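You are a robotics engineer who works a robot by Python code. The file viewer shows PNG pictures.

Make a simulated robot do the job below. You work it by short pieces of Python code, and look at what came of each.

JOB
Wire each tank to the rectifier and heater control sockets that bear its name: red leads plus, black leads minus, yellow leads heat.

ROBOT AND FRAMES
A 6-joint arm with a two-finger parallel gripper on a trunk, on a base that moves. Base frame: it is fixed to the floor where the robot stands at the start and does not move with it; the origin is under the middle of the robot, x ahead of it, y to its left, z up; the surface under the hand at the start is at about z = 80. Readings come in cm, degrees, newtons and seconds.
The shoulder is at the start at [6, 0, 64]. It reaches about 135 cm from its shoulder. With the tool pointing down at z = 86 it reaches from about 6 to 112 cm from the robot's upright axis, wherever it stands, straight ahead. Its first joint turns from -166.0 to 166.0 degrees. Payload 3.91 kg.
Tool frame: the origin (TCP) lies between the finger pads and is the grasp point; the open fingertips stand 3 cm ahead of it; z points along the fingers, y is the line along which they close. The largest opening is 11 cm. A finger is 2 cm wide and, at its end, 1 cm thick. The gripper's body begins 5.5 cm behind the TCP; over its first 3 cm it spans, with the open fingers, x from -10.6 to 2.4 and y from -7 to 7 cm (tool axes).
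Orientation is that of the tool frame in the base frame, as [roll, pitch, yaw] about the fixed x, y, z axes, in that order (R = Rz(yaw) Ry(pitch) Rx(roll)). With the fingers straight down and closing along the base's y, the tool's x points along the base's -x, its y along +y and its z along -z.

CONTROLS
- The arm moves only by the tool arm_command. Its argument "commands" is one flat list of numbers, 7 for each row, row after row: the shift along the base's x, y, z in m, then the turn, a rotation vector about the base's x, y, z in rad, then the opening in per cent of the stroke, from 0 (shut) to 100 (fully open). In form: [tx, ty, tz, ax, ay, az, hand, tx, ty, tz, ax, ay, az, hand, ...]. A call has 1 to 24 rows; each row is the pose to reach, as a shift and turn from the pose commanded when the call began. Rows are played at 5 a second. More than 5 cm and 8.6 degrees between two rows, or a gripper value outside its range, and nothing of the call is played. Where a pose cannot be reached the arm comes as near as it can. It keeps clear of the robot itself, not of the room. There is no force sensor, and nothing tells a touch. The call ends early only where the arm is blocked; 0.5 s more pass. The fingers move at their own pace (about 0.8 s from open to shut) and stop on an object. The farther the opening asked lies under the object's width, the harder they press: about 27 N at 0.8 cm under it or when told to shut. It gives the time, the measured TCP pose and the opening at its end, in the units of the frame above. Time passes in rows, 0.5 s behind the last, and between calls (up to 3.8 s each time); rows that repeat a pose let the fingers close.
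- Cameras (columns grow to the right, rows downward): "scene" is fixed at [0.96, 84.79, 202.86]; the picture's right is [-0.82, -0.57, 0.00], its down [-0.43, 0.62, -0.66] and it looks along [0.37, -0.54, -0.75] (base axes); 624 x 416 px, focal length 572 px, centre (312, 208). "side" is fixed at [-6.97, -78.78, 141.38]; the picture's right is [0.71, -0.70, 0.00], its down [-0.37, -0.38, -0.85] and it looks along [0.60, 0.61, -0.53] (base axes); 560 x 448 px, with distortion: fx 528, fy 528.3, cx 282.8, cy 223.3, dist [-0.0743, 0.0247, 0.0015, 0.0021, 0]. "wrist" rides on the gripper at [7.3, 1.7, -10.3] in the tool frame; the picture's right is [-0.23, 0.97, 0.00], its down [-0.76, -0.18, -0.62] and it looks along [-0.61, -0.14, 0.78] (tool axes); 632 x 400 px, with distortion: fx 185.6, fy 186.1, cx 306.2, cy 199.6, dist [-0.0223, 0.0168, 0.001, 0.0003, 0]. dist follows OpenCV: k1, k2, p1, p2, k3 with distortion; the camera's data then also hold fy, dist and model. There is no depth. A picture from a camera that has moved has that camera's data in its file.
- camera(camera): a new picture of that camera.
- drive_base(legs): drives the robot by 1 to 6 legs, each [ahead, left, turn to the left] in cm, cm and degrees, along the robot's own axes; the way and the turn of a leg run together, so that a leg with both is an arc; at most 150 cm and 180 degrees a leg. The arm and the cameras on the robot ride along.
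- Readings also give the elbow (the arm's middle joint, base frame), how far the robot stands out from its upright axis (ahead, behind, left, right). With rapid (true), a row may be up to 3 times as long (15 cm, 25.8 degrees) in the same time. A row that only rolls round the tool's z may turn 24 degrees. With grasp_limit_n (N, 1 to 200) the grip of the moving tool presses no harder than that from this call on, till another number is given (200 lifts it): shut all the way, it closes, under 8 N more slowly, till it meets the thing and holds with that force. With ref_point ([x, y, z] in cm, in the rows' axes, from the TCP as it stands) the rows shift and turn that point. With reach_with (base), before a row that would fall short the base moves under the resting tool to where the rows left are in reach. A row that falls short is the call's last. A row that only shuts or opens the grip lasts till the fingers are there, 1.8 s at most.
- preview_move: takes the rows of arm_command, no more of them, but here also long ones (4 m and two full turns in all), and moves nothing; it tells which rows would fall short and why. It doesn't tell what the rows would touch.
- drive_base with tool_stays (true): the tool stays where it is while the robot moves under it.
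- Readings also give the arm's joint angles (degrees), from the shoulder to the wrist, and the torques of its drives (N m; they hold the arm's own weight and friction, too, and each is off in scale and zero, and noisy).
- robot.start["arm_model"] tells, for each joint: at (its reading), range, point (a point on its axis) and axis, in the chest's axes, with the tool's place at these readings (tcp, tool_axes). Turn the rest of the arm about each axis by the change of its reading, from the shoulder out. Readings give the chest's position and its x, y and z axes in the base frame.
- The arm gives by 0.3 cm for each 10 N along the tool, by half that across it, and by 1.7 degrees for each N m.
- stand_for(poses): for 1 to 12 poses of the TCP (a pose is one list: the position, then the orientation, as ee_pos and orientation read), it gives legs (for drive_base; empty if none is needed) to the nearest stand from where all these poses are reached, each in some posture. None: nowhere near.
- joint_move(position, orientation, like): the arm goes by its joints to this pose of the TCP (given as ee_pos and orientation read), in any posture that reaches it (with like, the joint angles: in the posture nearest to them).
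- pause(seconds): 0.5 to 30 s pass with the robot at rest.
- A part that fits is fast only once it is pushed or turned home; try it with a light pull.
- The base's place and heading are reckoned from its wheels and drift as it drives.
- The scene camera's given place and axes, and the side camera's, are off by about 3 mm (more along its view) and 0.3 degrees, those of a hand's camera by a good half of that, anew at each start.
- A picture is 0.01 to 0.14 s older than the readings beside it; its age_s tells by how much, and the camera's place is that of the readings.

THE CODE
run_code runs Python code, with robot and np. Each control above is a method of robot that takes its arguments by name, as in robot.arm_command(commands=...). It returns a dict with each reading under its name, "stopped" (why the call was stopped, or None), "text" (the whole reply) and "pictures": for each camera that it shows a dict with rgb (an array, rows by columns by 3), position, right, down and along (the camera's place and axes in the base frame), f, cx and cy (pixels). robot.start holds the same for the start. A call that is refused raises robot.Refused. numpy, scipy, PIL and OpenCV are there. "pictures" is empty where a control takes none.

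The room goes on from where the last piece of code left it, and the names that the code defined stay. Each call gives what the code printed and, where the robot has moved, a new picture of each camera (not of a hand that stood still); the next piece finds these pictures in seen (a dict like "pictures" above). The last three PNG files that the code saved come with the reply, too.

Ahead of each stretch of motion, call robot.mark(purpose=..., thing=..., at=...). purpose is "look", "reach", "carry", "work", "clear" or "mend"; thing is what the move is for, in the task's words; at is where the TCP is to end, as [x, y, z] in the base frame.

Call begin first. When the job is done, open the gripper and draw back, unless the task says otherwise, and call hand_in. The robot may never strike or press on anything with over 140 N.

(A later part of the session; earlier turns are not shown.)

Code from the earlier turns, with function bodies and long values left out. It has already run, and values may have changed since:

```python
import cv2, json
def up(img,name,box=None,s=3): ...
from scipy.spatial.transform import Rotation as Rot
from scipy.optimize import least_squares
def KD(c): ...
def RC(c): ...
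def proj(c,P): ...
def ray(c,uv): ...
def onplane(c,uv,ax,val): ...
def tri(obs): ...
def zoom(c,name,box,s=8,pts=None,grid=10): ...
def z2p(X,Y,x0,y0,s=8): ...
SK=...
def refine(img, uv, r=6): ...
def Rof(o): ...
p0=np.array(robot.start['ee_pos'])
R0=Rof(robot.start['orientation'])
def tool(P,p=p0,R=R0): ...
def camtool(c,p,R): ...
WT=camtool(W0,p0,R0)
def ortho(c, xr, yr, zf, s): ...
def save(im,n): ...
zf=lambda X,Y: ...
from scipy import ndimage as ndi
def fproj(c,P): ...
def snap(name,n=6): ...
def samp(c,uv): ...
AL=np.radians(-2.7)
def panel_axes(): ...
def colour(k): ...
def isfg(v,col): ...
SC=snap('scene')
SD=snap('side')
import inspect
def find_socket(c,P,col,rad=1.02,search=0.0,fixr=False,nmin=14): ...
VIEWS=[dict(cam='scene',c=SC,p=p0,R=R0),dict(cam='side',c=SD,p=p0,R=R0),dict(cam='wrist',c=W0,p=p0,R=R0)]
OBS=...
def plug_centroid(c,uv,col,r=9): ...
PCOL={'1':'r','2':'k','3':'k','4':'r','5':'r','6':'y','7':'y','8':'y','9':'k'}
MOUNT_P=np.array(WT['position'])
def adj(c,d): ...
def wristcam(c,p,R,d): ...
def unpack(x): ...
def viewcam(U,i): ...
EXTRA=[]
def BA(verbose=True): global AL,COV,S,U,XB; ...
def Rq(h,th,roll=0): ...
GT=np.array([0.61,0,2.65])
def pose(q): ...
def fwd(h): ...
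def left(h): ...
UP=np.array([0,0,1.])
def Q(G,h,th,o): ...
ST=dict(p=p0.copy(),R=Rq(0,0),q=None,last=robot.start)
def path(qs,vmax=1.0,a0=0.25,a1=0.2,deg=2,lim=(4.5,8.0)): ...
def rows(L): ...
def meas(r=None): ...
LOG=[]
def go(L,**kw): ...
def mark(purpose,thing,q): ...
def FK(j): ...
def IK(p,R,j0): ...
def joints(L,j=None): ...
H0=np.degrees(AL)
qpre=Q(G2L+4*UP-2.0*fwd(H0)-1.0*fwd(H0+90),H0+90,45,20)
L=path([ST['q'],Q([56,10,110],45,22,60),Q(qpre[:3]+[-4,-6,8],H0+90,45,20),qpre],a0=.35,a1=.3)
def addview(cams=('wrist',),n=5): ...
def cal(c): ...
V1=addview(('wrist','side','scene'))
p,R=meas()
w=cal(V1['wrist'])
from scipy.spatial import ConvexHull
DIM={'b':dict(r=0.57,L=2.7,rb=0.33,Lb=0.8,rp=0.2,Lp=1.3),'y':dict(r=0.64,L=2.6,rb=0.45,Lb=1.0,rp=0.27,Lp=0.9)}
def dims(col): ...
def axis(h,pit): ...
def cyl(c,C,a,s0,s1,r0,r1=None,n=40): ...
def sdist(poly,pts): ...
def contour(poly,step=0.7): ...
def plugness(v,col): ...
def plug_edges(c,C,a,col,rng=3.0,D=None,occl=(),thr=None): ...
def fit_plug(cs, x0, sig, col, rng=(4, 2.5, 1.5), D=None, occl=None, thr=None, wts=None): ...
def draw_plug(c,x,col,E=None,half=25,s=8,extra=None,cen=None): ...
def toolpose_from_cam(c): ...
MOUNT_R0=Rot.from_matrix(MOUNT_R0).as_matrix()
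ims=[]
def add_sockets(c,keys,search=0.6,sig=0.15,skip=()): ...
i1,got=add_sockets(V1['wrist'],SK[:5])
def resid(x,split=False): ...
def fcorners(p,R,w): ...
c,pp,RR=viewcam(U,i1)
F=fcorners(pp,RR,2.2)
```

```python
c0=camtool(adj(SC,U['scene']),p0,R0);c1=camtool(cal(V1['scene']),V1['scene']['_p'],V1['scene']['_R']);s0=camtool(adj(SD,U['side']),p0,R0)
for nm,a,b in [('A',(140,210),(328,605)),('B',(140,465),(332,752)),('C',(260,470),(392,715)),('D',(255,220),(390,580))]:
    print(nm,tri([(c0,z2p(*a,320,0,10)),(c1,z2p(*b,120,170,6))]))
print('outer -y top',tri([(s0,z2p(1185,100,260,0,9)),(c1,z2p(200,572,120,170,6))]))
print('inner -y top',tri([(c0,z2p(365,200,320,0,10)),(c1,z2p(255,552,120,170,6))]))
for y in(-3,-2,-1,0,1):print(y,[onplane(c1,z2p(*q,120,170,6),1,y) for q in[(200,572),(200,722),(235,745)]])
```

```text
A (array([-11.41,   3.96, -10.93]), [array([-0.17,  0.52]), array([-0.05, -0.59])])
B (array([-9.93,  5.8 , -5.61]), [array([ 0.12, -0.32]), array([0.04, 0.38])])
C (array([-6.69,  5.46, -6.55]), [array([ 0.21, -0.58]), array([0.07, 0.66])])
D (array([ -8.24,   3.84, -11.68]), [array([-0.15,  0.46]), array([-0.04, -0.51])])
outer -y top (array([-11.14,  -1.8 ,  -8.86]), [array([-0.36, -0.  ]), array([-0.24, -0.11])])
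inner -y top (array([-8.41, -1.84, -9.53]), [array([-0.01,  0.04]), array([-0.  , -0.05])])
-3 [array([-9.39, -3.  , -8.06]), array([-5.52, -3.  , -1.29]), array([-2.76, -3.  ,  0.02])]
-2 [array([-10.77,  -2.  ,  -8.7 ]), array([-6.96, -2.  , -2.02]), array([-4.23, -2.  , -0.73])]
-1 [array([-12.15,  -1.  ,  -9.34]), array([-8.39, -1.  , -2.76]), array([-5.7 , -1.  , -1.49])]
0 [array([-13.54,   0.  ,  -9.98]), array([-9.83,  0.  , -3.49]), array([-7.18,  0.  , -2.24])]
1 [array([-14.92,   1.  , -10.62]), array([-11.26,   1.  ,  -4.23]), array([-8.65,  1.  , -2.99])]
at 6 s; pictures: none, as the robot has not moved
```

```python
A_=np.array([-11.41,3.96,-10.93]);B_=np.array([-9.93,5.8,-5.61]);D_=np.array([-8.24,3.84,-11.68]);E_=np.array([-11.14,-1.8,-8.86])
BOX=np.array([A_+i*(B_-A_)+j*(D_-A_)+k*(E_-A_) for i in(0,1) for j in(0,1) for k in(0,1)])
print(BOX)
s1=camtool(cal(V1['side']),V1['side']['_p'],V1['side']['_R'])
nf=(B_-A_)/np.linalg.norm(B_-A_)
LENS=np.array([B_+0.9*nf+j*(D_-A_)+k*(E_-A_) for j in(0.1,0.9) for k in(0.45,0.92)])
save(np.hstack([zoom(c0,None,(325,10,375,60),10,fproj(c0,np.vstack([BOX,LENS]))),zoom(c1,None,(145,255,195,305),10,fproj(c1,np.vstack([BOX,LENS]))),zoom(s0,None,(345,5,395,55),10,fproj(s0,np.vstack([BOX,LENS])))]),'a.png')
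cs,cd=adj(SC,U['scene']),adj(SD,U['side'])
print('rect top',tri([(cs,z2p(8,843,100,190)),(cd,z2p(78,88,165,70))]),tri([(cs,z2p(708,250,100,190)),(cd,z2p(500,260,165,70))]))
print('pipe',tri([(cs,z2p(797,75,100,190)),(cd,z2p(652,240,165,70))]),tri([(cs,z2p(420,475,230,90)),(cd,z2p(200,115,310,150))]))
print('H top',tri([(cs,z2p(695,238,230,90)),(cd,z2p(580,248,310,150))]))
print('cam housing',tri([(c1,z2p(612,585,120,170,6)),(s1,z2p(469,765,110,10,6))]),tri([(c1,z2p(643,552,120,170,6)),(s1,z2p(497,778,110,10,6))]),tri([(c1,z2p(612,585,120,170,6)),(s0,z2p(272,165,260,0,9))]),tri([(c1,z2p(643,552,120,170,6)),(s0,z2p(152,28,260,0,9))]))
```

```text
[[-11.41   3.96 -10.93]
 [-11.14  -1.8   -8.86]
 [ -8.24   3.84 -11.68]
 [ -7.97  -1.92  -9.61]
 [ -9.93   5.8   -5.61]
 [ -9.66   0.04  -3.54]
 [ -6.76   5.68  -6.36]
 [ -6.49  -0.08  -4.29]]
rect top (array([77.58, 53.75, 95.5 ]), [array([0.04, 0.06]), array([ 0.04, -0.04])]) (array([76.07, 27.11, 95.66]), [array([0.02, 0.03]), array([ 0.02, -0.02])])
pipe (array([77.49, 21.13, 97.38]), [array([-0.11, -0.23]), array([-0.17,  0.18])]) (array([ 75.57, -10.77,  90.79]), [array([-0.02, -0.05]), array([-0.05,  0.05])])
H top (array([ 73.38, -25.16,  92.79]), [array([0.02, 0.06]), array([ 0.07, -0.07])])
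cam housing (array([  7.97,   3.14, -10.06]), [array([-0.06, -0.11]), array([-0.09,  0.08])]) (array([  9.39,   2.99, -11.45]), [array([-0.07, -0.12]), array([-0.1 ,  0.09])]) (array([ 7.69,  2.74, -9.76]), [array([-2.42,  0.22]), array([-3.63, -2.07])]) (array([  9.03,   3.27, -11.6 ]), [array([ 0.16, -0.03]), array([0.24, 0.16])])
at 6 s; pictures: a.png
```

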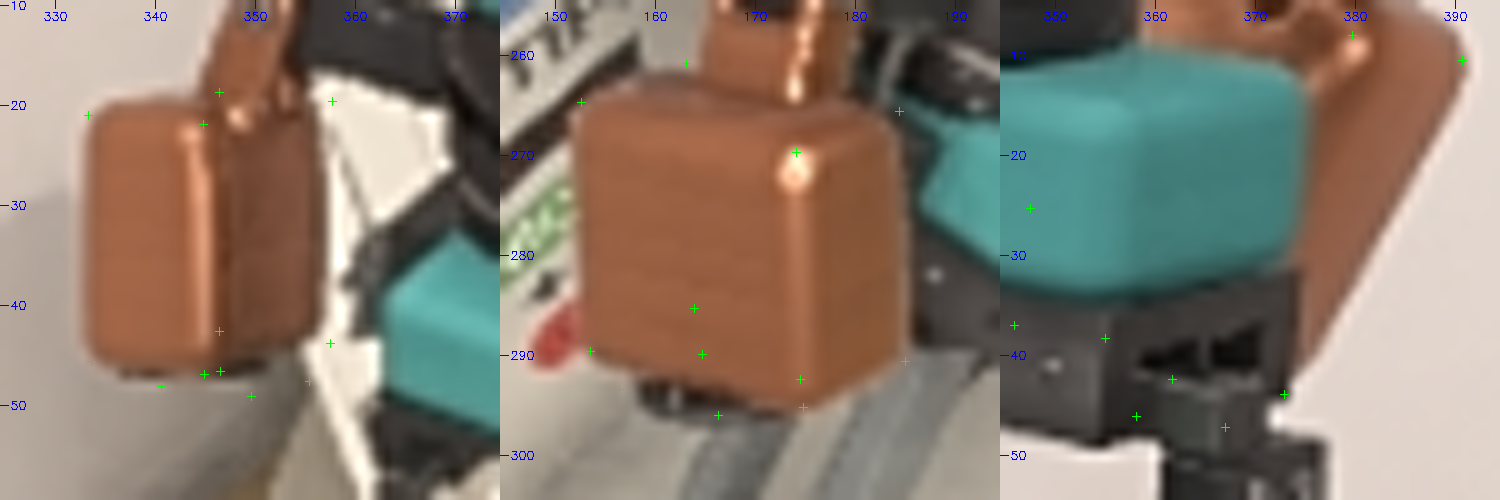

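```python
wt=camtool(cal(V1['wrist']),V1['wrist']['_p'],V1['wrist']['_R'])
print('rail',tri([(wt,(168,247)),(s0,z2p(855,448,260,0,9))]),tri([(wt,(134.3,299.3)),(s0,z2p(860,322,260,0,9))]))
for x in(2.0,2.2,2.4): print(x,[onplane(wt,q,0,x) for q in[(168,247),(463,204.5),(134.3,299.3),(513.4,254)]])
BODY=np.array([[sx*2.2,sy*5.7,z] for sx in(1,-1) for sy in(1,-1) for z in(-5.6,-7.5)]+[[sx*2.6,sy*5.7,z] for sx in(1,-1) for sy in(1,-1) for z in(-7.6,-10.8)])
save(np.hstack([zoom(c1,None,(175,255,230,305),10,fproj(c1,BODY)),zoom(s1,None,(155,90,215,140),10,fproj(s1,BODY))]),'a.png')
```

```text
rail (array([ 2.31, -5.53, -5.53]), [array([-1.03,  2.55]), array([-0.4 ,  0.65])]) (array([ 2.25, -5.47, -7.5 ]), [array([-0.67,  1.44]), array([-0.11,  0.29])])
2.0 [array([ 2.  , -6.02, -5.09]), array([ 2.  ,  5.8 , -5.36]), array([ 2.  , -5.84, -7.32]), array([ 2.  ,  5.77, -7.31])]
2.2 [array([ 2.2 , -5.73, -5.29]), array([ 2.2 ,  5.64, -5.55]), array([ 2.2 , -5.55, -7.43]), array([ 2.2 ,  5.61, -7.42])]
2.4 [array([ 2.4 , -5.44, -5.49]), array([ 2.4 ,  5.47, -5.73]), array([ 2.4 , -5.27, -7.54]), array([ 2.4 ,  5.44, -7.54])]
at 6 s; pictures: a.png
```

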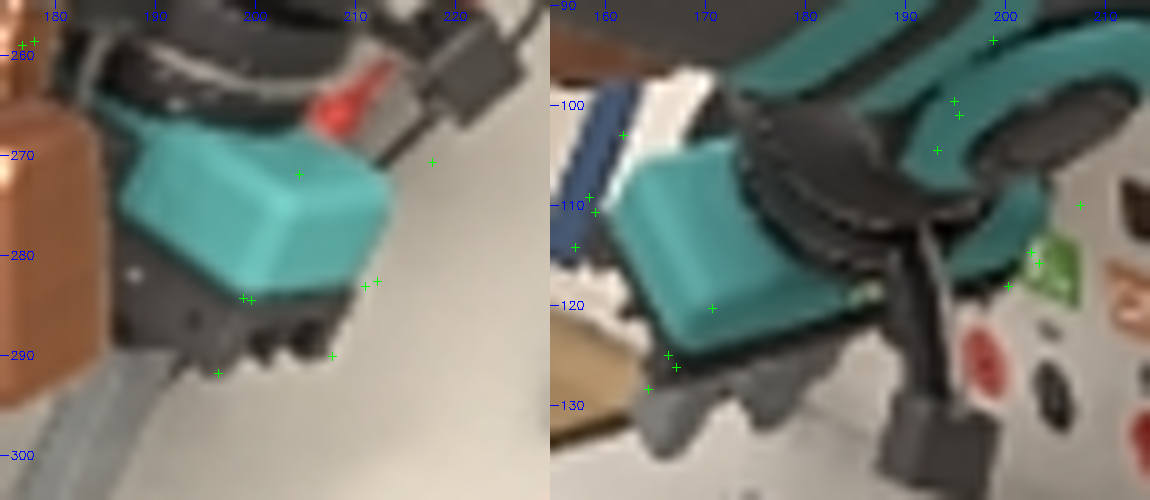

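```python
H0=np.degrees(AL);ZT=U['zt'];TH=50
c,pp,RR=viewcam(U,i1)
x,E,rms=fit_plug([c],np.r_[U['P']['2L'],H0+90,0],[.5,.5,.01,4,.1,.02,.03],'k');print(x,rms)
off=ST['q'][:3]-(pp+RR@GT);print('cmd-true',off)
Gt=np.r_[x[:2],ZT+0.57]-0.42*fwd(x[3])+off
qg=Q(Gt,x[3],TH,20)
L=path([ST['q'],Q(Gt+2.6*UP,x[3],TH,20),qg],a0=.15,a1=.08,vmax=.4)
print(np.array(L))
qc=qg.copy();qc[5]=0
mark('reach','black lead (left plug)',qg)
r=go(L+[qg,qc])
V2=addview(('wrist','scene'))
w=cal(V2['wrist']);p,R=meas();print('cam-derived G',(lambda a:a[0]+a[1]@GT)(toolpose_from_cam(V2['wrist'])))
save(np.hstack([draw_plug(w,x,'k',half=35,s=9),draw_plug(cal(V2['scene']),x,'k',half=35,s=9)]),'a.png')
```

```text
[70.48 44.67 80.58 86.93  0.01  0.56  2.71] 0.09637405642587439
cmd-true [ 0.01 -0.04 -0.09]
[[68.81 43.73 84.18 87.03 46.04 20.  ]
 [69.59 43.95 83.37 86.99 47.89 20.  ]
 [70.17 44.12 82.31 86.95 49.27 20.  ]
 [70.4  44.19 81.42 86.94 49.83 20.  ]
 [70.46 44.21 80.81 86.93 49.98 20.  ]
 [70.47 44.21 80.5  86.93 50.   20.  ]]
t 7.6 n 8 stop None G [70.36 44.19 80.72] err(f,l,u) [-0.03  0.11  0.22] rot [-0.2   0.01  0.07] w 1.02 tq [0.47, -32.1, 0.52, -18.67, 0.47, 0.39, 0.03]
cam-derived G [70.43 44.08 80.57]
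at 8 s; pictures: scene, wrist, side, a.png
```

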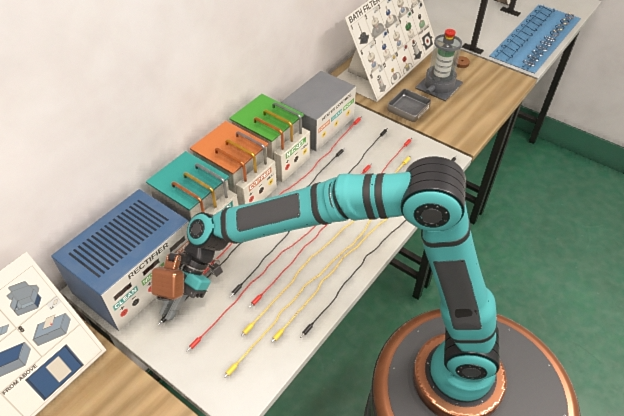

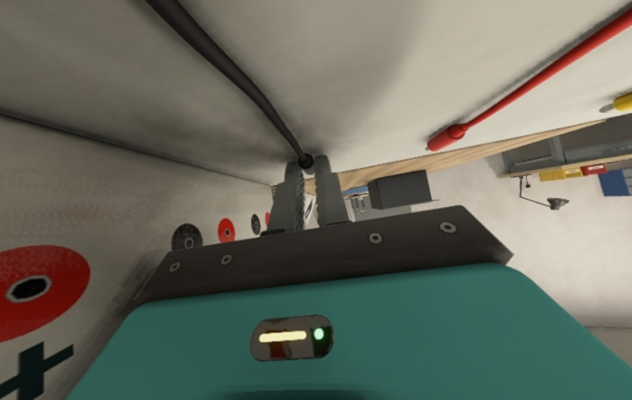

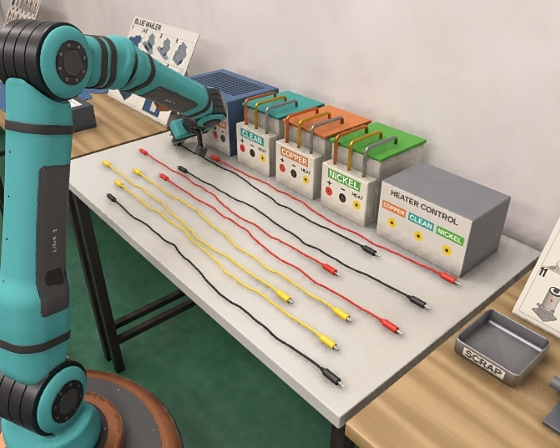

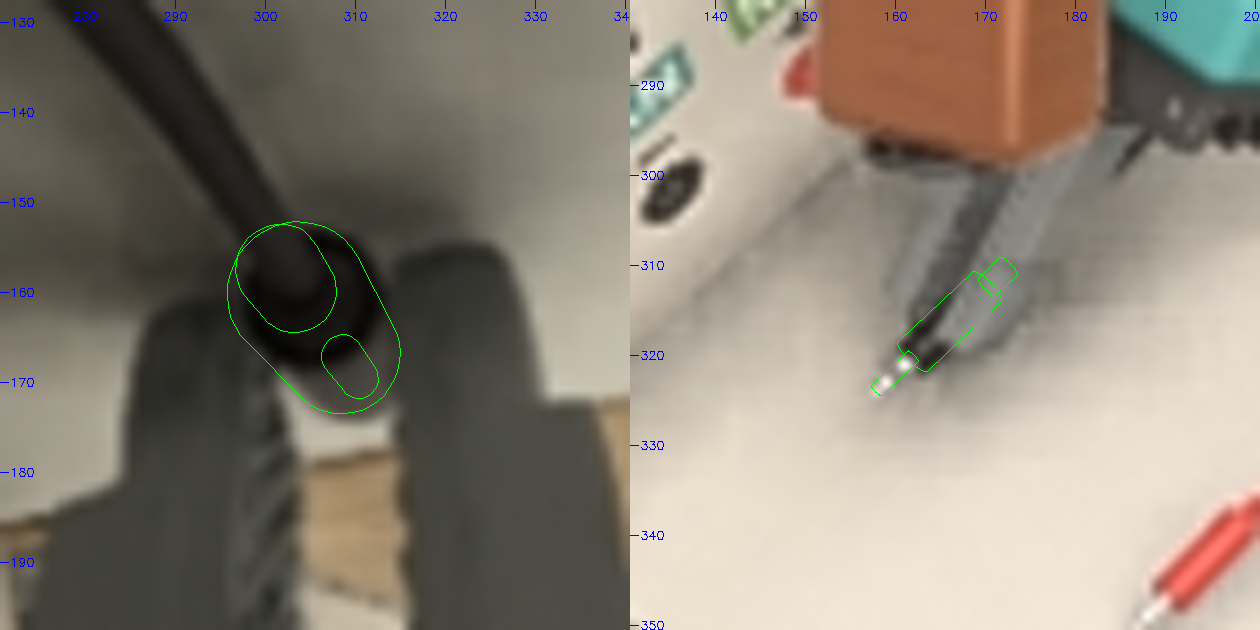

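```python
N=fwd(H0);T_=left(H0)
q0=ST['q'].copy()
qi=Q(S['R_cl-']-5.0*N+off,H0,TH,0)
L=path([q0,Q(q0[:3]+[-.3,0,2.5],q0[3],TH,0),Q(qi[:3]-2.5*N-1.0*T_+0.3*UP,H0+15,TH,0),qi],a0=.3,a1=.25)
print(len(L));print(np.hstack([np.array(L),joints(L)])[::2])
mark('carry','black lead to rectifier CLEAN minus',qi)
r=go(L)
V3=addview(('wrist','scene','side'))
print('cam-derived G',(lambda a:a[0]+a[1]@GT)(toolpose_from_cam(V3['wrist'])))
w=cal(V3['wrist']);p,R=meas()
xh=np.r_[p+R@GT+0.42*N,H0,0]
save(np.hstack([draw_plug(w,xh,'k',half=30,s=8,extra=fproj(w,S['R_cl-'][None])),draw_plug(cal(V3['scene']),xh,'k',half=30,s=8),draw_plug(cal(V3['side']),xh,'k',half=30,s=8)]),'a.png')
```

```text
15
[[ 70.34  44.27  81.49  85.23  50.     0.   -23.16  14.02   0.   106.18  61.    50.7  -99.31]
 [ 70.11  44.62  82.88  74.21  50.     0.   -25.12  10.97   0.   108.71  61.81  41.05 -91.17]
 [ 69.93  45.09  83.62  59.51  50.     0.   -28.6    8.17   0.   111.46  59.27  27.23 -77.29]
 [ 69.8   45.56  84.03  44.81  50.     0.   -32.85   6.66   0.   112.87  39.87  14.33 -46.75]
 [ 69.87  46.06  84.34  30.11  50.     0.   -37.32   6.68   0.   112.49 -26.75  12.34  30.86]
 [ 70.32  46.62  84.56  15.41  50.     0.   -41.35   8.36   0.   110.15 -54.84  24.2   69.68]
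 [ 71.28  47.18  84.61   2.54  50.     0.   -43.99  11.26   0.   106.35 -59.1   36.22  83.  ]
 [ 72.04  47.48  84.54  -2.97  50.     0.   -44.72  13.     0.   104.1  -59.24  41.24  86.85]]
t 11.5 n 15 stop None G [71.96 47.44 84.78] err(f,l,u) [-0.08 -0.04  0.24] rot [ 0.13 -0.01 -0.08] w 1.02 tq [-0.18, -31.07, 0.34, -19.52, -0.82, -0.33, -0.07]
cam-derived G [72.05 47.4  84.73]
at 12 s; pictures: scene, wrist, side, a.png
```

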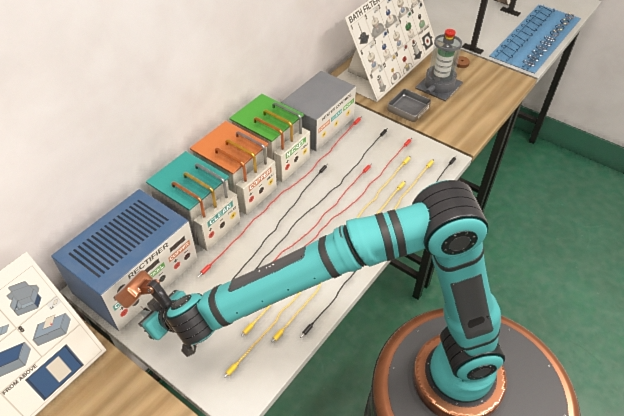

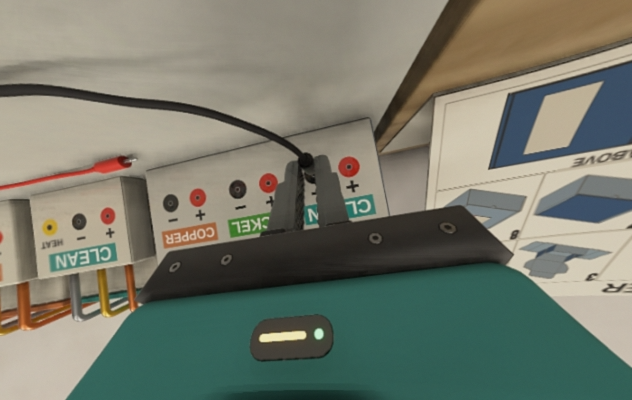

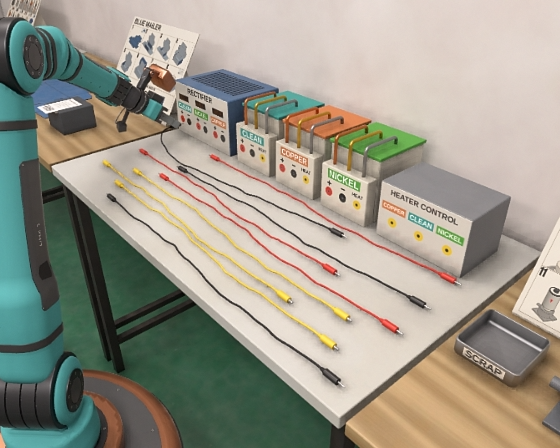

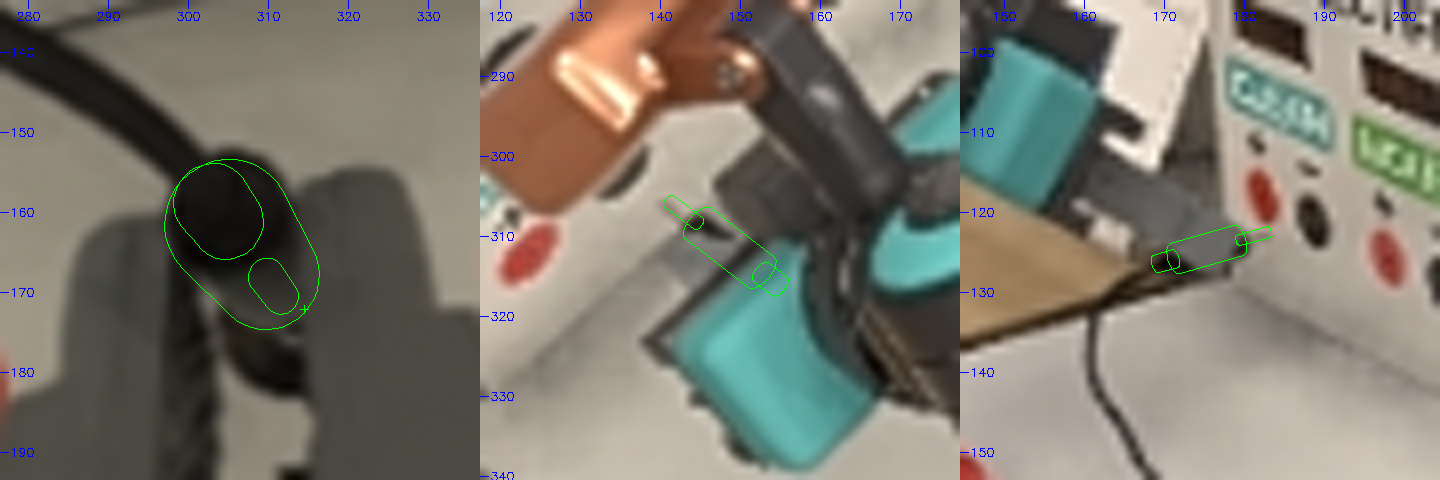

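```python
i3,got=add_sockets(V3['wrist'],SK[:12],skip=('R_cl-',));print(got)
i2,got=add_sockets(V2['wrist'],SK[:5]);print(got)
for key,q in [((1,-1,0),(291.3,161.6)),((-1,-1,0),(297.5,181)),((1,1,0),(321.2,154.8))]: OBS.append((i1,'F',key+(2.2,),np.array(q),0.6))
BA();print(np.c_[U['dv'][:,:3],np.degrees(U['dv'][:,3:])])
def enh(c,g=2.2):
    d=dict(c);d['rgb']=np.clip(c['f32']*g,0,255).astype('u1');return d
def trueG(i): c,pp,RR=viewcam(U,i);return pp+RR@GT
for i,j in((i1,0),(i2,1),(i3,2)): print('true-cmd',trueG(i)-LOG[j][0][:3],'true-camderived',trueG(i)-(lambda a:a[0]+a[1]@GT)(toolpose_from_cam(VIEWS[i]['c'])),'true-ee',trueG(i)-VIEWS[i]['p']-VIEWS[i]['R']@GT)
c3,p3,R3=viewcam(U,i3);c2,p2,R2=viewcam(U,i2)
save(np.hstack([zoom(enh(c2),None,(285,143,330,188),14),zoom(enh(c3),None,(285,143,330,188),14,fproj(c3,S['R_cl-'][None]))]),'a.png')
```

```text
[('R_cl+', array([-0.01, -0.12,  0.13])), ('R_ni+', array([-0.01, -0.16,  0.09])), ('R_ni-', array([-0.01, -0.18,  0.09])), ('R_cu+', array([-0.01, -0.2 ,  0.07])), ('R_cu-', array([-0.01, -0.25,  0.06])), ('cl+', array([-0.02, -0.38,  0.03])), ('cl-', array([-0.02, -0.41,  0.03])), ('clH', array([-0.02, -0.48,  0.  ]))]
[('R_cl+', array([0.01, 0.1 , 0.1 ])), ('R_cl-', array([0.  , 0.09, 0.13])), ('R_ni+', array([0.  , 0.04, 0.13])), ('R_ni-', array([0.  , 0.02, 0.13]))]
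scene [-0.08 -0.29 -0.4 ] [-0.22  0.05 -0.38]
side [-0.03  0.06 -0.15] [-0.11 -0.09  0.16]
wrist [ 0.11 -0.06  0.22] [-0.01 -0.02  0.09]
x0 74.52 al -2.95 zs 84.70 zt 80.09 gap 0.10 tipz 2.98 fw 0.95 ft 0.81 sig [0.07 0.07 0.07 0.07] cost 24.8 n 127
[[-0.03 -0.04  0.02  0.    0.   -0.  ]
 [ 0.02 -0.01  0.04 -0.03 -0.    0.  ]
 [-0.01  0.01  0.08 -0.02  0.05 -0.04]
 [-0.03  0.    0.    0.03  0.03 -0.02]
 [ 0.04  0.05 -0.05 -0.09  0.01  0.07]
 [ 0.01  0.   -0.04  0.03  0.   -0.01]]
true-cmd [-0.05  0.    0.15] true-camderived [-0.02  0.13  0.03] true-ee [-0.03  0.    0.  ]
true-cmd [-0.1  -0.02  0.19] true-camderived [-0.06  0.11  0.12] true-ee [ 0.01  0.   -0.04]
true-cmd [-0.04  0.01  0.19] true-camderived [-0.05  0.08 -0.  ] true-ee [ 0.04  0.05 -0.05]
at 12 s; pictures: a.png
```

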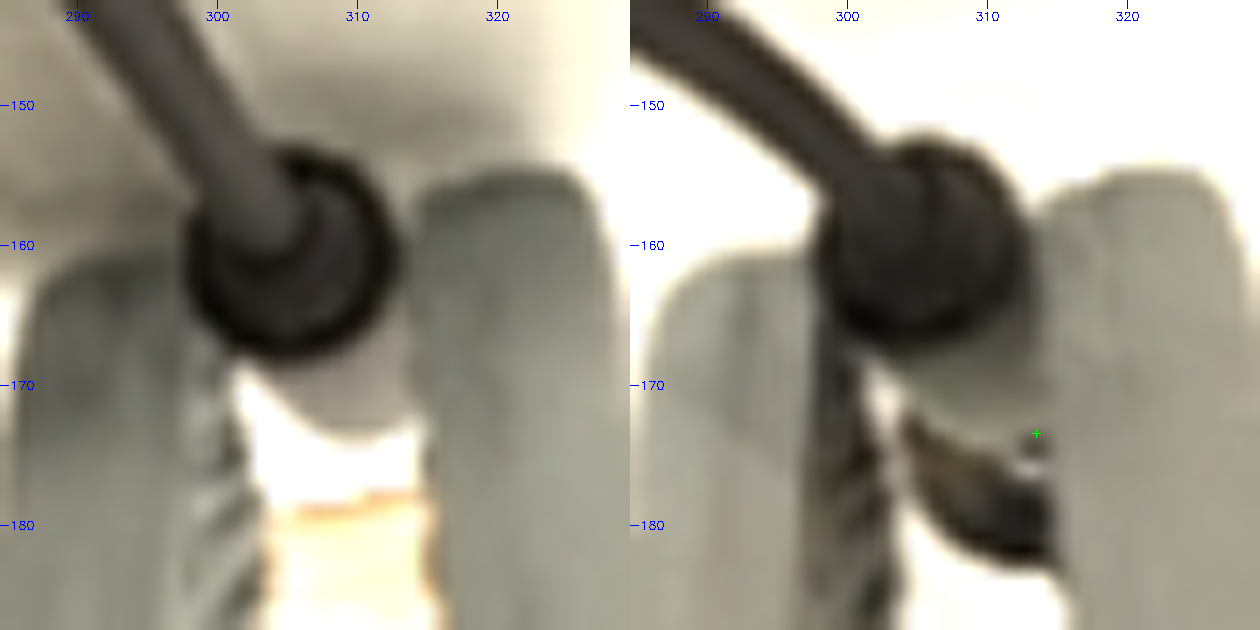

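```python
H0=np.degrees(AL);ZT=U['zt'];N=fwd(H0);T_=left(H0)
def fixedcam(c,p,R):
    d=dict(c);d['_p']=p;d['_R']=R;return cal(d)
sd=cal(snap('side',16)|dict(_name='side'));scn=cal(snap('scene',16)|dict(_name='scene'))
G3=trueG(i3);print(G3,S['R_cl-'],(S['R_cl-']-G3)@np.array([N,T_,UP]).T)
x2,E2,rms=fit_plug([c2],np.r_[U['P']['2L'],H0+90,0],[.1,.2,.2,1,3,.01,.02],'k',rng=(2,1.5,1.2),thr=5);G2=trueG(i2)
print('at grasp',x2,(x2[:3]-G2)@np.array([fwd(H0+90),left(H0+90),UP]).T,rms)
rel=(x2[:3]-G2)@np.array([fwd(H0+90),left(H0+90),UP]).T
ims=[];
for pit in(0,5):
    x=np.r_[G3+rel[0]*N+rel[1]*T_+(rel[2]+rel[0]*np.tan(np.radians(pit)))*UP,H0,pit]
    ims.append(np.hstack([draw_plug(enh(c3,1.8),x,'k',half=16,s=14),draw_plug(sd,x,'k',half=16,s=14),draw_plug(scn,x,'k',half=16,s=14)]))
u=fproj(sd,x[:3]);v=fproj(scn,x[:3])
ims.append(np.hstack([draw_plug(enh(c2,1.8),x2,'k',E2[0],half=16,s=14),zoom(sd,None,(int(u[0]-16),int(u[1]-16),int(u[0]-16)+32,int(u[1]-16)+32),14),zoom(scn,None,(int(v[0]-16),int(v[1]-16),int(v[0]-16)+32,int(v[1]-16)+32),14)]))
save(np.vstack(ims),'a.png')
```

```text
[72.   47.48 84.73] [76.95 47.2  84.7 ] [ 4.96 -0.03 -0.03]
at grasp [70.4  44.68 80.64 86.81  0.94  0.55  2.7 ] [ 0.49 -0.   -0.04] 0.25561405094279693
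at 12 s; pictures: a.png
```

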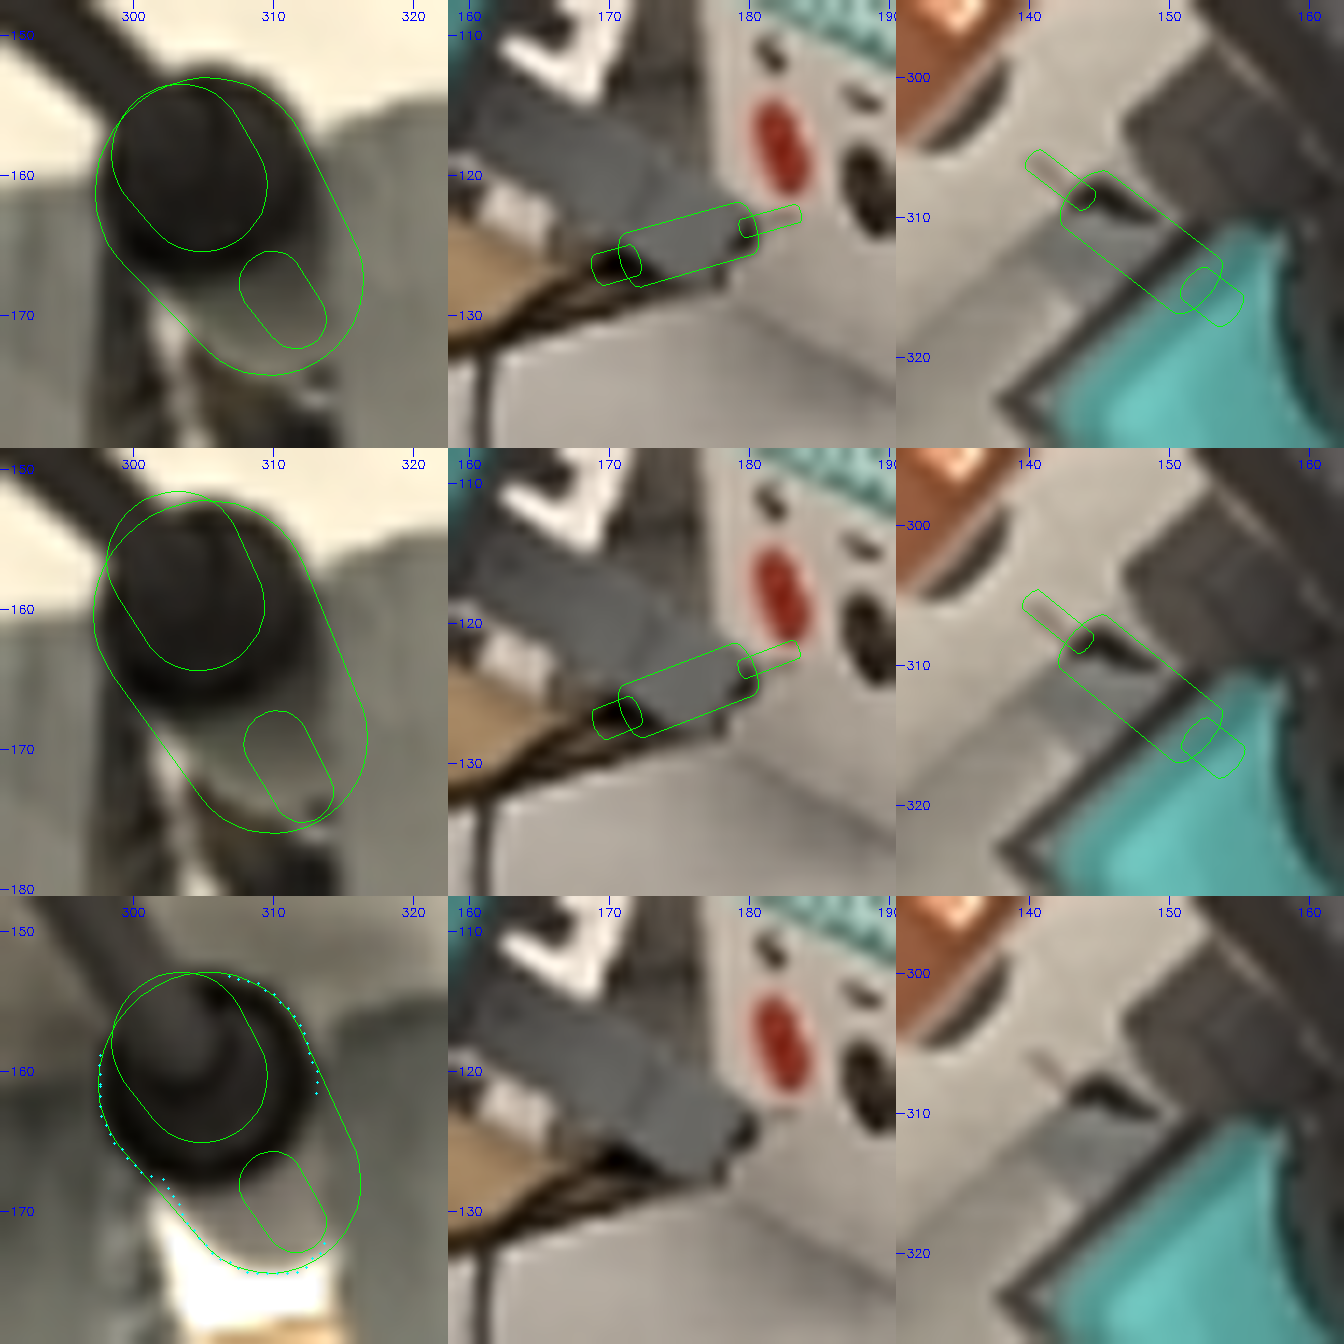

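```python
def jac_force(r,ref):
    j=r['joint angles'];p,R,pts,axs=FK(j);G=p+R@GT
    J=np.array([np.cross(a,(G-q)/100) for a,q in zip(axs,pts)])
    d=np.delete(np.array(r['joint torques'])-np.array(ref['joint torques']),2)
    F=np.linalg.lstsq(J,d,rcond=None)[0];h=ST['q'][3];return np.array([F@fwd(h),F@left(h),F[2]])
def line(q0,d,steps):
    s=np.cumsum(steps)/np.sum(steps);return [np.r_[q0[:3]+np.array(d)*a,q0[3:]] for a in s]
ref=ST['last'];q0=ST['q'].copy()
d=(3.12+0.3)*N-0.03*T_-0.03*UP
L=line(q0,d,[.4,.6,.5,.35,.3,.3,.3,.3,.22,.15])
mark('work','press black plug into rectifier CLEAN minus',L[-1])
r=go(L);print('force',jac_force(r,ref))
V4=addview(('wrist','scene','side'))
def locate(c,keys,search=0.5,verbose=False):
    # tool pose from the socket discs in one wrist picture
    p,R=c['_p'],c['_R'];cc=cal(c);ob=[]
    for k in keys:
        Qc=(S[k]-cc['position'])@RC(cc).T
        if Qc[2]<2 or abs(Qc[0]/Qc[2])>1.55 or abs(Qc[1]/Qc[2])>1.0: continue
        r_=find_socket(cc,S[k],colour(k),search=search,nmin=20)
        if r_ and r_['rms']<0.04 and abs(r_['r']-1.03)<0.07: ob.append((k,r_['uv'],0.15*(1+0.7*np.hypot(Qc[0]/Qc[2],Qc[1]/Qc[2]))*np.sqrt(48/r_['n'])))
    def cam(z): return wristcam(c,p+z[:3]*.12,Rot.from_rotvec(z[3:]*np.radians(.15)).as_matrix()@R,U['wrist'])
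    def f(z): cz=cam(z);return np.concatenate([(fproj(cz,S[k])-uv)/s for k,uv,s in ob]+[z])
    s=least_squares(f,np.zeros(6),loss='soft_l1',f_scale=2);z=s.x
    if verbose: print('used',[o[0] for o in ob],'shift',z[:3]*.12,'res',np.sqrt(np.mean(s.fun[:-6]**2)) if ob else None)
    return cam(z),p+z[:3]*.12,Rot.from_rotvec(z[3:]*np.radians(.15)).as_matrix()@R
def NTU(v): return np.array([v@N,v@T_,v[2]])
c4,p4,R4=locate(V4['wrist'],[k for k in SK[:12] if k!='R_cl-'],verbose=True);G4=p4+R4@GT;print('S-G',NTU(S['R_cl-']-G4))
x=np.r_[S['R_cl-']-1.35*N,H0,0]
save(np.hstack([draw_plug(enh(c4,1.8),x,'k',half=20,s=12),draw_plug(cal(V4['side']),x,'k',half=20,s=12),draw_plug(cal(V4['scene']),x,'k',half=20,s=12)]),'a.png')
```

```text
t 14.0 n 10 stop None G [75.09 47.21 84.66] err(f,l,u) [-0.36 -0.08  0.15] rot [-0.11  0.41  0.02] w 1.02 tq [5.72, -33.34, 0.92, -21.66, -1.5, -0.39, 0.01]
force [ 6.11 -3.96  2.9 ]
used ['R_cl+', 'R_ni+', 'R_ni-', 'R_cu+', 'R_cu-', 'cl+', 'cl-'] shift [0.02 0.08 0.08] res 0.1834977134620597
S-G [ 1.84  0.01 -0.04]
at 14 s; pictures: scene, wrist, side, a.png
```

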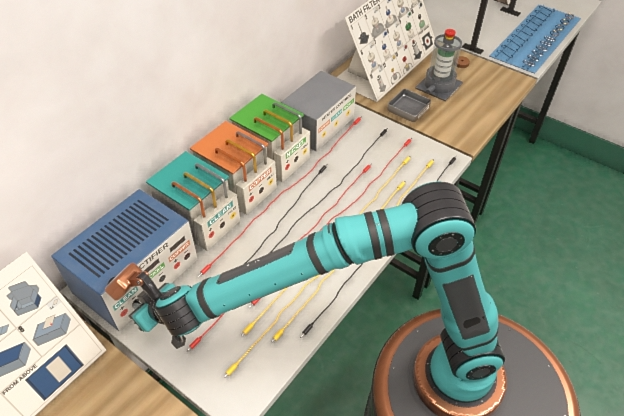

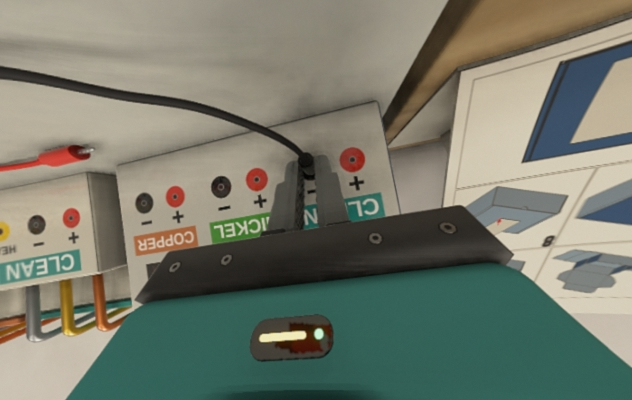

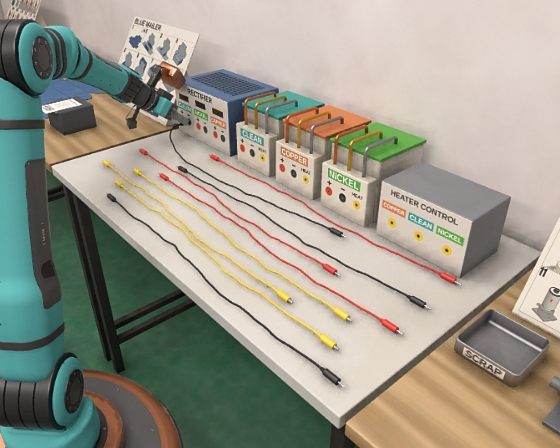

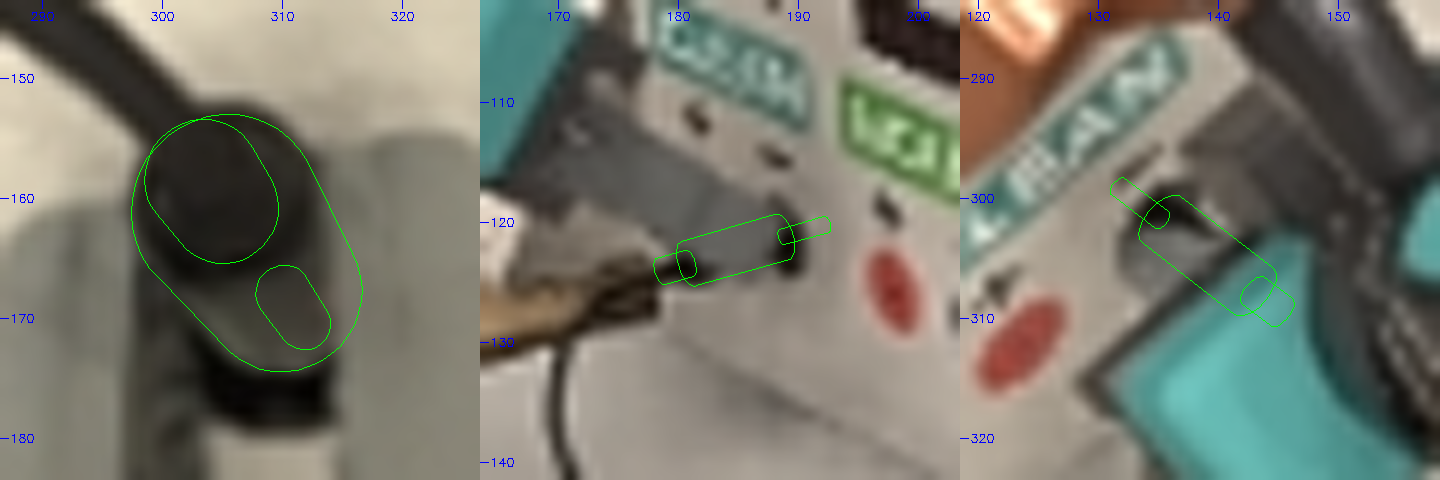

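```python
qhome=ST['q'].copy()
L=line(qhome,-0.44*N,[.3,.14])
mark('work','light pull on the black plug',L[-1])
r=go(L);print('force',jac_force(r,ref))
V5=addview(('wrist',))
c5,p5,R5=locate(V5['wrist'],[k for k in SK[:12] if k!='R_cl-'],verbose=True);G5=p5+R5@GT;print('S-G',NTU(S['R_cl-']-G5),'moved',NTU(G5-G4))
save(np.hstack([draw_plug(enh(c5,1.8),x,'k',half=20,s=12),draw_plug(cal(addview(('side',))['side']),x,'k',half=20,s=12)]),'a.png')
```

```text
t 14.6 n 2 stop None G [75.1  47.2  84.65] err(f,l,u) [ 0.09 -0.09  0.13] rot [-0.01 -0.2   0.17] w 1.03 tq [1.12, -34.23, 0.68, -17.26, -0.43, 0.83, -0.09]
force [-6.01 -6.43  1.49]
used ['R_cl+', 'R_ni+', 'R_ni-', 'R_cu+', 'R_cu-', 'cl+', 'cl-'] shift [0.02 0.08 0.08] res 0.1643428867685839
S-G [ 1.83  0.01 -0.02] moved [ 0.01 -0.01 -0.02]
at 15 s; pictures: scene, wrist, side, a.png
```

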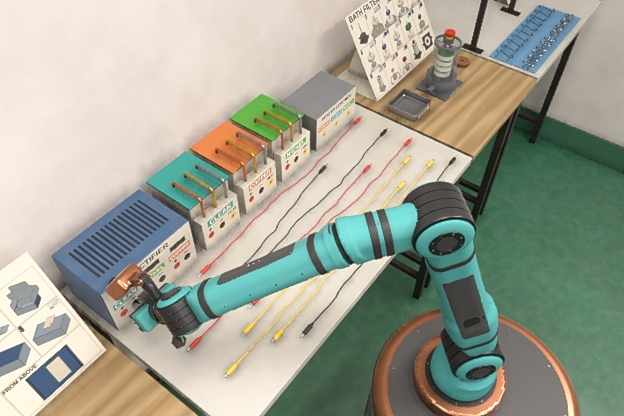

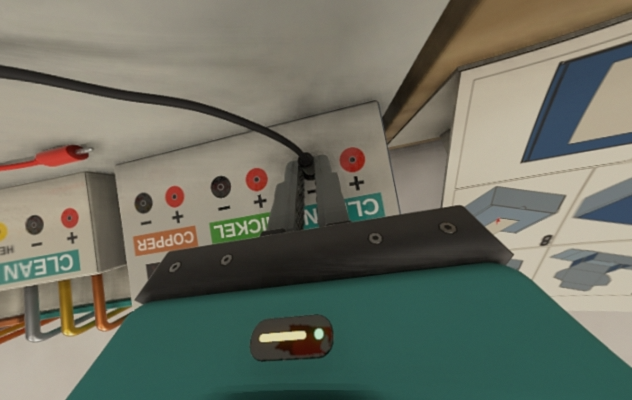

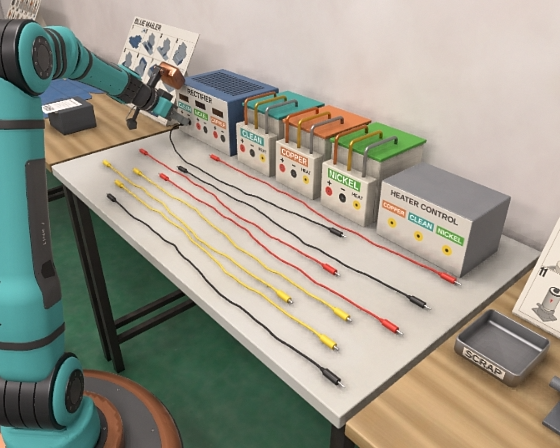

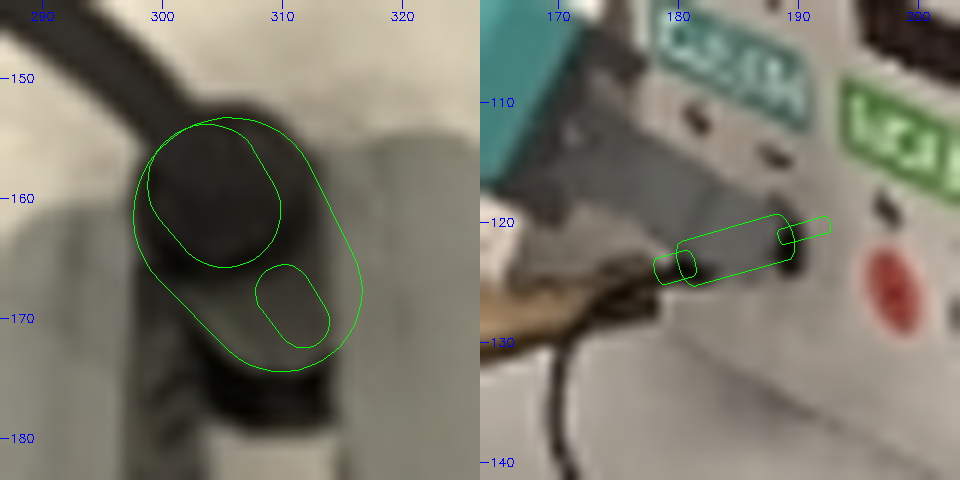

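```python
def topmap(name='a.png',s=12,xr=(30,82),yr=(-54,60),cams=('scene','side'),pts=None):
    V=addview(cams,3);ims=[]
    for k in cams:
        im=ortho(cal(V[k]),xr,yr,ZT+0.3,s)
        if pts is not None:
            for p in pts: cv2.drawMarker(im,(int((yr[1]-p[1])*s),int((xr[1]-p[0])*s)),(0,200,0),cv2.MARKER_CROSS,7,1)
        ims.append(im)
    save(np.vstack(ims),name);return V
V=topmap()
```

```text
at 15 s; pictures: a.png
```

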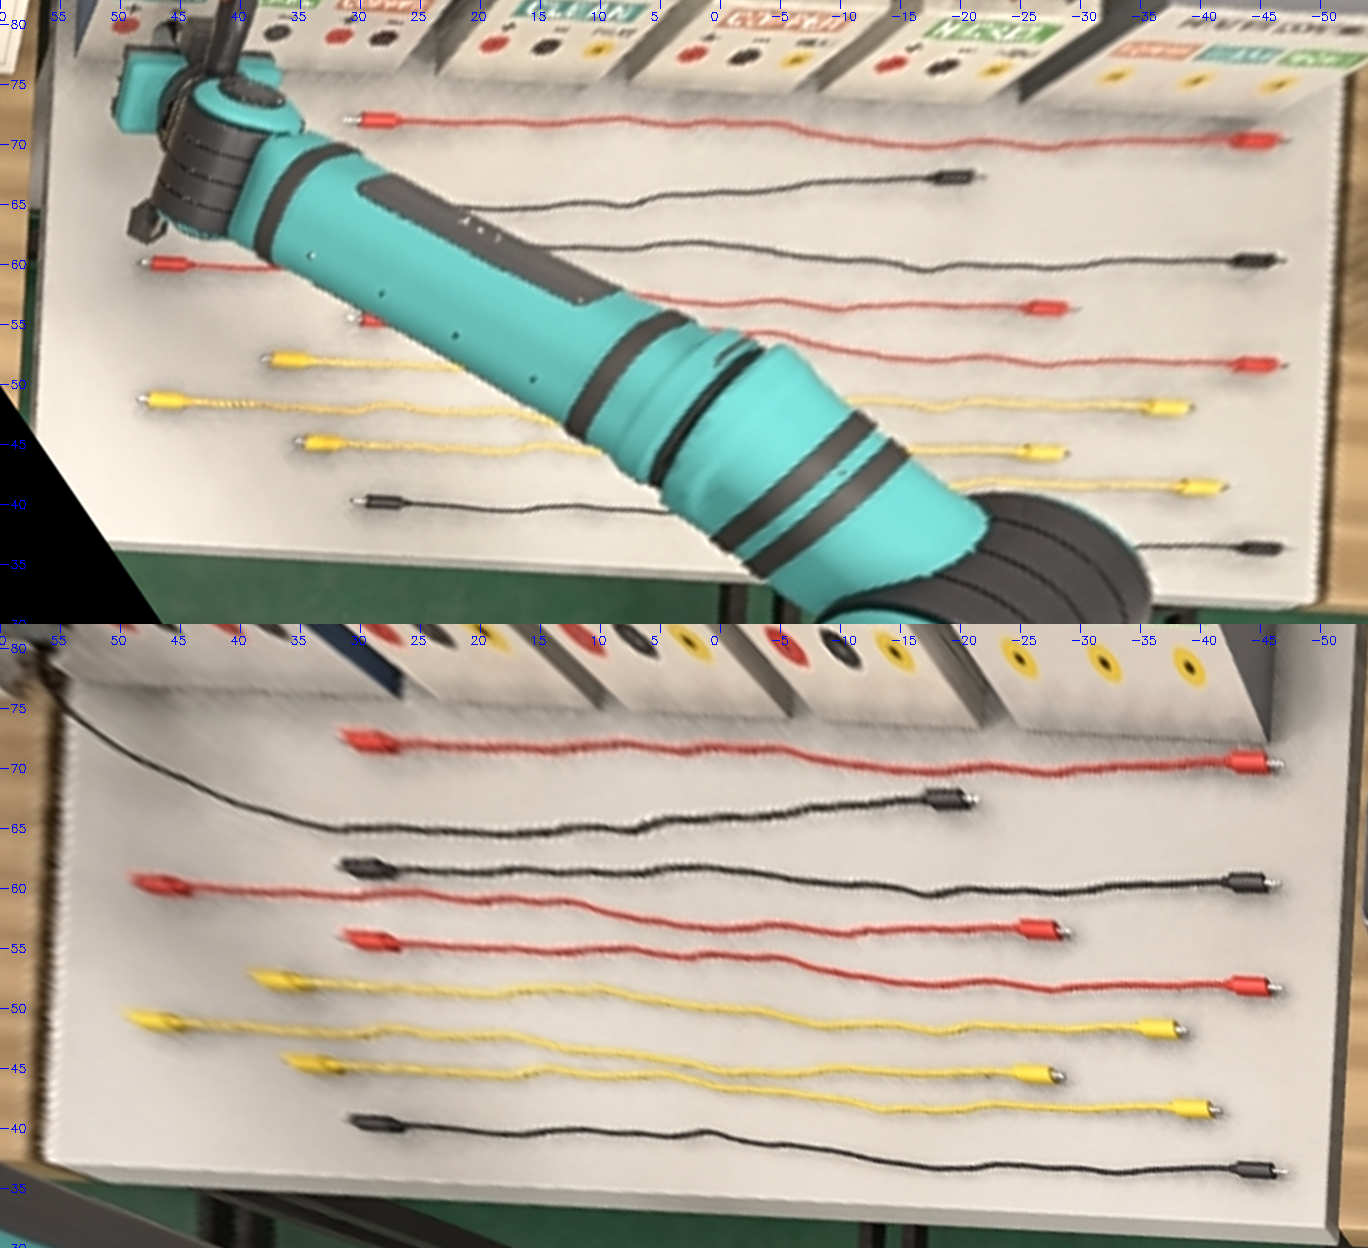

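```python
def boxpts(o,a,b,c,n=(5,5,5)):
    g=np.stack(np.meshgrid(*[np.linspace(0,1,k) for k in n]),-1).reshape(-1,3);return np.array(o)+g@np.array([a,b,c],float)
def sphere(c,r):
    u=np.random.RandomState(0).randn(150,3);return np.array(c)+r*u/np.linalg.norm(u,axis=1)[:,None]
HAND={'rail':boxpts((-2.3,-5.6,-5.5),(4.6,0,0),(0,11.2,0),(0,0,-2),(5,12,3)),'body':boxpts((-2.6,-5.6,-7.5),(5.2,0,0),(0,11.2,0),(0,0,-3.2),(5,12,4)),
 'brown':np.vstack([boxpts(A_,B_-A_,D_-A_,E_-A_,(7,5,7)),boxpts(B_+.6*nf+.15*(D_-A_)+.45*(E_-A_),.7*(D_-A_),.45*(E_-A_),0*nf,(3,3,1))]),
 'cam':boxpts((7.97,3.14,-10.06),(.53,-2.33,0),(1.42,-.15,-1.39),(-1.5,-.35,-1.25),(3,3,3)),'wrist':np.vstack([sphere((0,0,-20.5),5.5),sphere((0,0,-14),3.8)])}
def fingers(o):
    w=max(o*.11,1.02)/2+.1;return np.vstack([boxpts((-.97,s*w,3),(1.94,0,0),(0,s*.85,0),(0,0,-2.5),(4,2,5)) for s in(1,-1)]+[boxpts((-.97,s*w,.5),(1.94,0,0),(0,s*1.45,0),(0,0,-6),(3,2,7)) for s in(1,-1)])
PLUGGED=['R_cl-']
def obstacles():
    O={'rect':((0,20),(27.0,53.9),(70,95.65)),'heater':((0,15),(-46,-25.1),(70,92.85)),'table':((-45,25),(-90,90),(70,ZT))}
    for k in('cl-','cu-','ni-'):
        t=(S[k]-[U['x0'],0,0])@T_;O[k[:2]+'box']=((0,3.5),(t-6.6,t+6.6),(70,90.95));O[k[:2]+'pipes']=((1.25,12),(t-4.6,t+4.6),(70,98.1));O[k[:2]+'tank']=((2.8,18),(t-7.5,t+7.5),(70,96.5))
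    for k in PLUGGED:
        t=(S[k]-[U['x0'],0,0])@T_;O['plug'+k]=((-3.7,0),(t-.62,t+.62),(S[k][2]-.62,S[k][2]+.62))
    return O
def clearance(L,show=0.9,ignore=(),sub=3):
    O=obstacles();best={};LL=[ST['q']]+list(L)
    for i in range(1,len(LL)):
      for a in np.arange(1,sub+1)/sub:
        q=LL[i-1]*(1-a)+LL[i]*a;p,R=pose(q);p=p-OFF
        for nm,pts in dict(HAND,fing=fingers(q[5])).items():
            W=p+pts@R.T-[U['x0'],0,0];W=np.c_[W@N,W@T_,W[:,2]]
            for on,b in O.items():
                if on in ignore: continue
                b=np.array(b);d=np.maximum(b[:,0]-W,W-b[:,1]);sd_=(np.linalg.norm(np.maximum(d,0),axis=1)+np.minimum(d.max(1),0)).min()
                if sd_<best.get((nm,on),(99,))[0]: best[(nm,on)]=(sd_,i-1)
    out={k:(round(float(v[0]),2),v[1]) for k,v in best.items() if v[0]<show};print('clear',out);return out
OFF=np.array([0.06,0,-0.18])   # commanded minus true
def release_path(goal_qs,back=0.14,open_=20):
    q0=ST['q'].copy();q1=q0.copy();q1[:3]+=back*N;q1[5]=open_
    qs=[q1,Q(q1[:3]-2.2*N+2.6*UP,q1[3],q1[4],open_)]+list(goal_qs)
    return [q1]+path(qs,a0=.25,a1=.2)
PSI=22;hp=H0+90
G1=np.r_[U['P']['1L'][:2],ZT+.57]-0.42*fwd(hp)+OFF
qg=Q(G1,hp-PSI,TH,24);qpre=Q(G1+3.5*UP-1.0*fwd(hp-PSI)-0.7*N,hp-PSI,TH,24)
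L=release_path([Q([69,42,90.5],10,TH,22),Q(qpre[:3]+[-1.5,1,3],hp-PSI-5,TH,24),qpre]);print(len(L))
clearance(L+[qg]);print(joints(L)[::2])
```

```text
14
clear {('rail', 'clbox'): (0.62, 14), ('brown', 'rect'): (0.35, 0), ('fing', 'rect'): (0.58, 0), ('fing', 'table'): (0.07, 14), ('fing', 'plugR_cl-'): (-0.02, 0)}
[[-42.84  14.9    0.   101.53 -58.41  40.15  84.63]
 [-43.41  12.02   0.   102.8  -56.65  40.22  81.75]
 [-39.69   4.17   0.   109.62 -49.38  29.2   65.03]
 [-32.07  -0.04   0.   114.71 -16.13  16.07  19.23]
 [-23.37  -1.     0.   116.95  43.01  20.84 -53.21]
 [-15.8    0.79   0.   116.86  58.9   35.12 -81.96]
 [-12.09   3.37   0.   116.07  61.5   43.01 -92.36]]
at 15 s; pictures: none, as the robot has not moved
```

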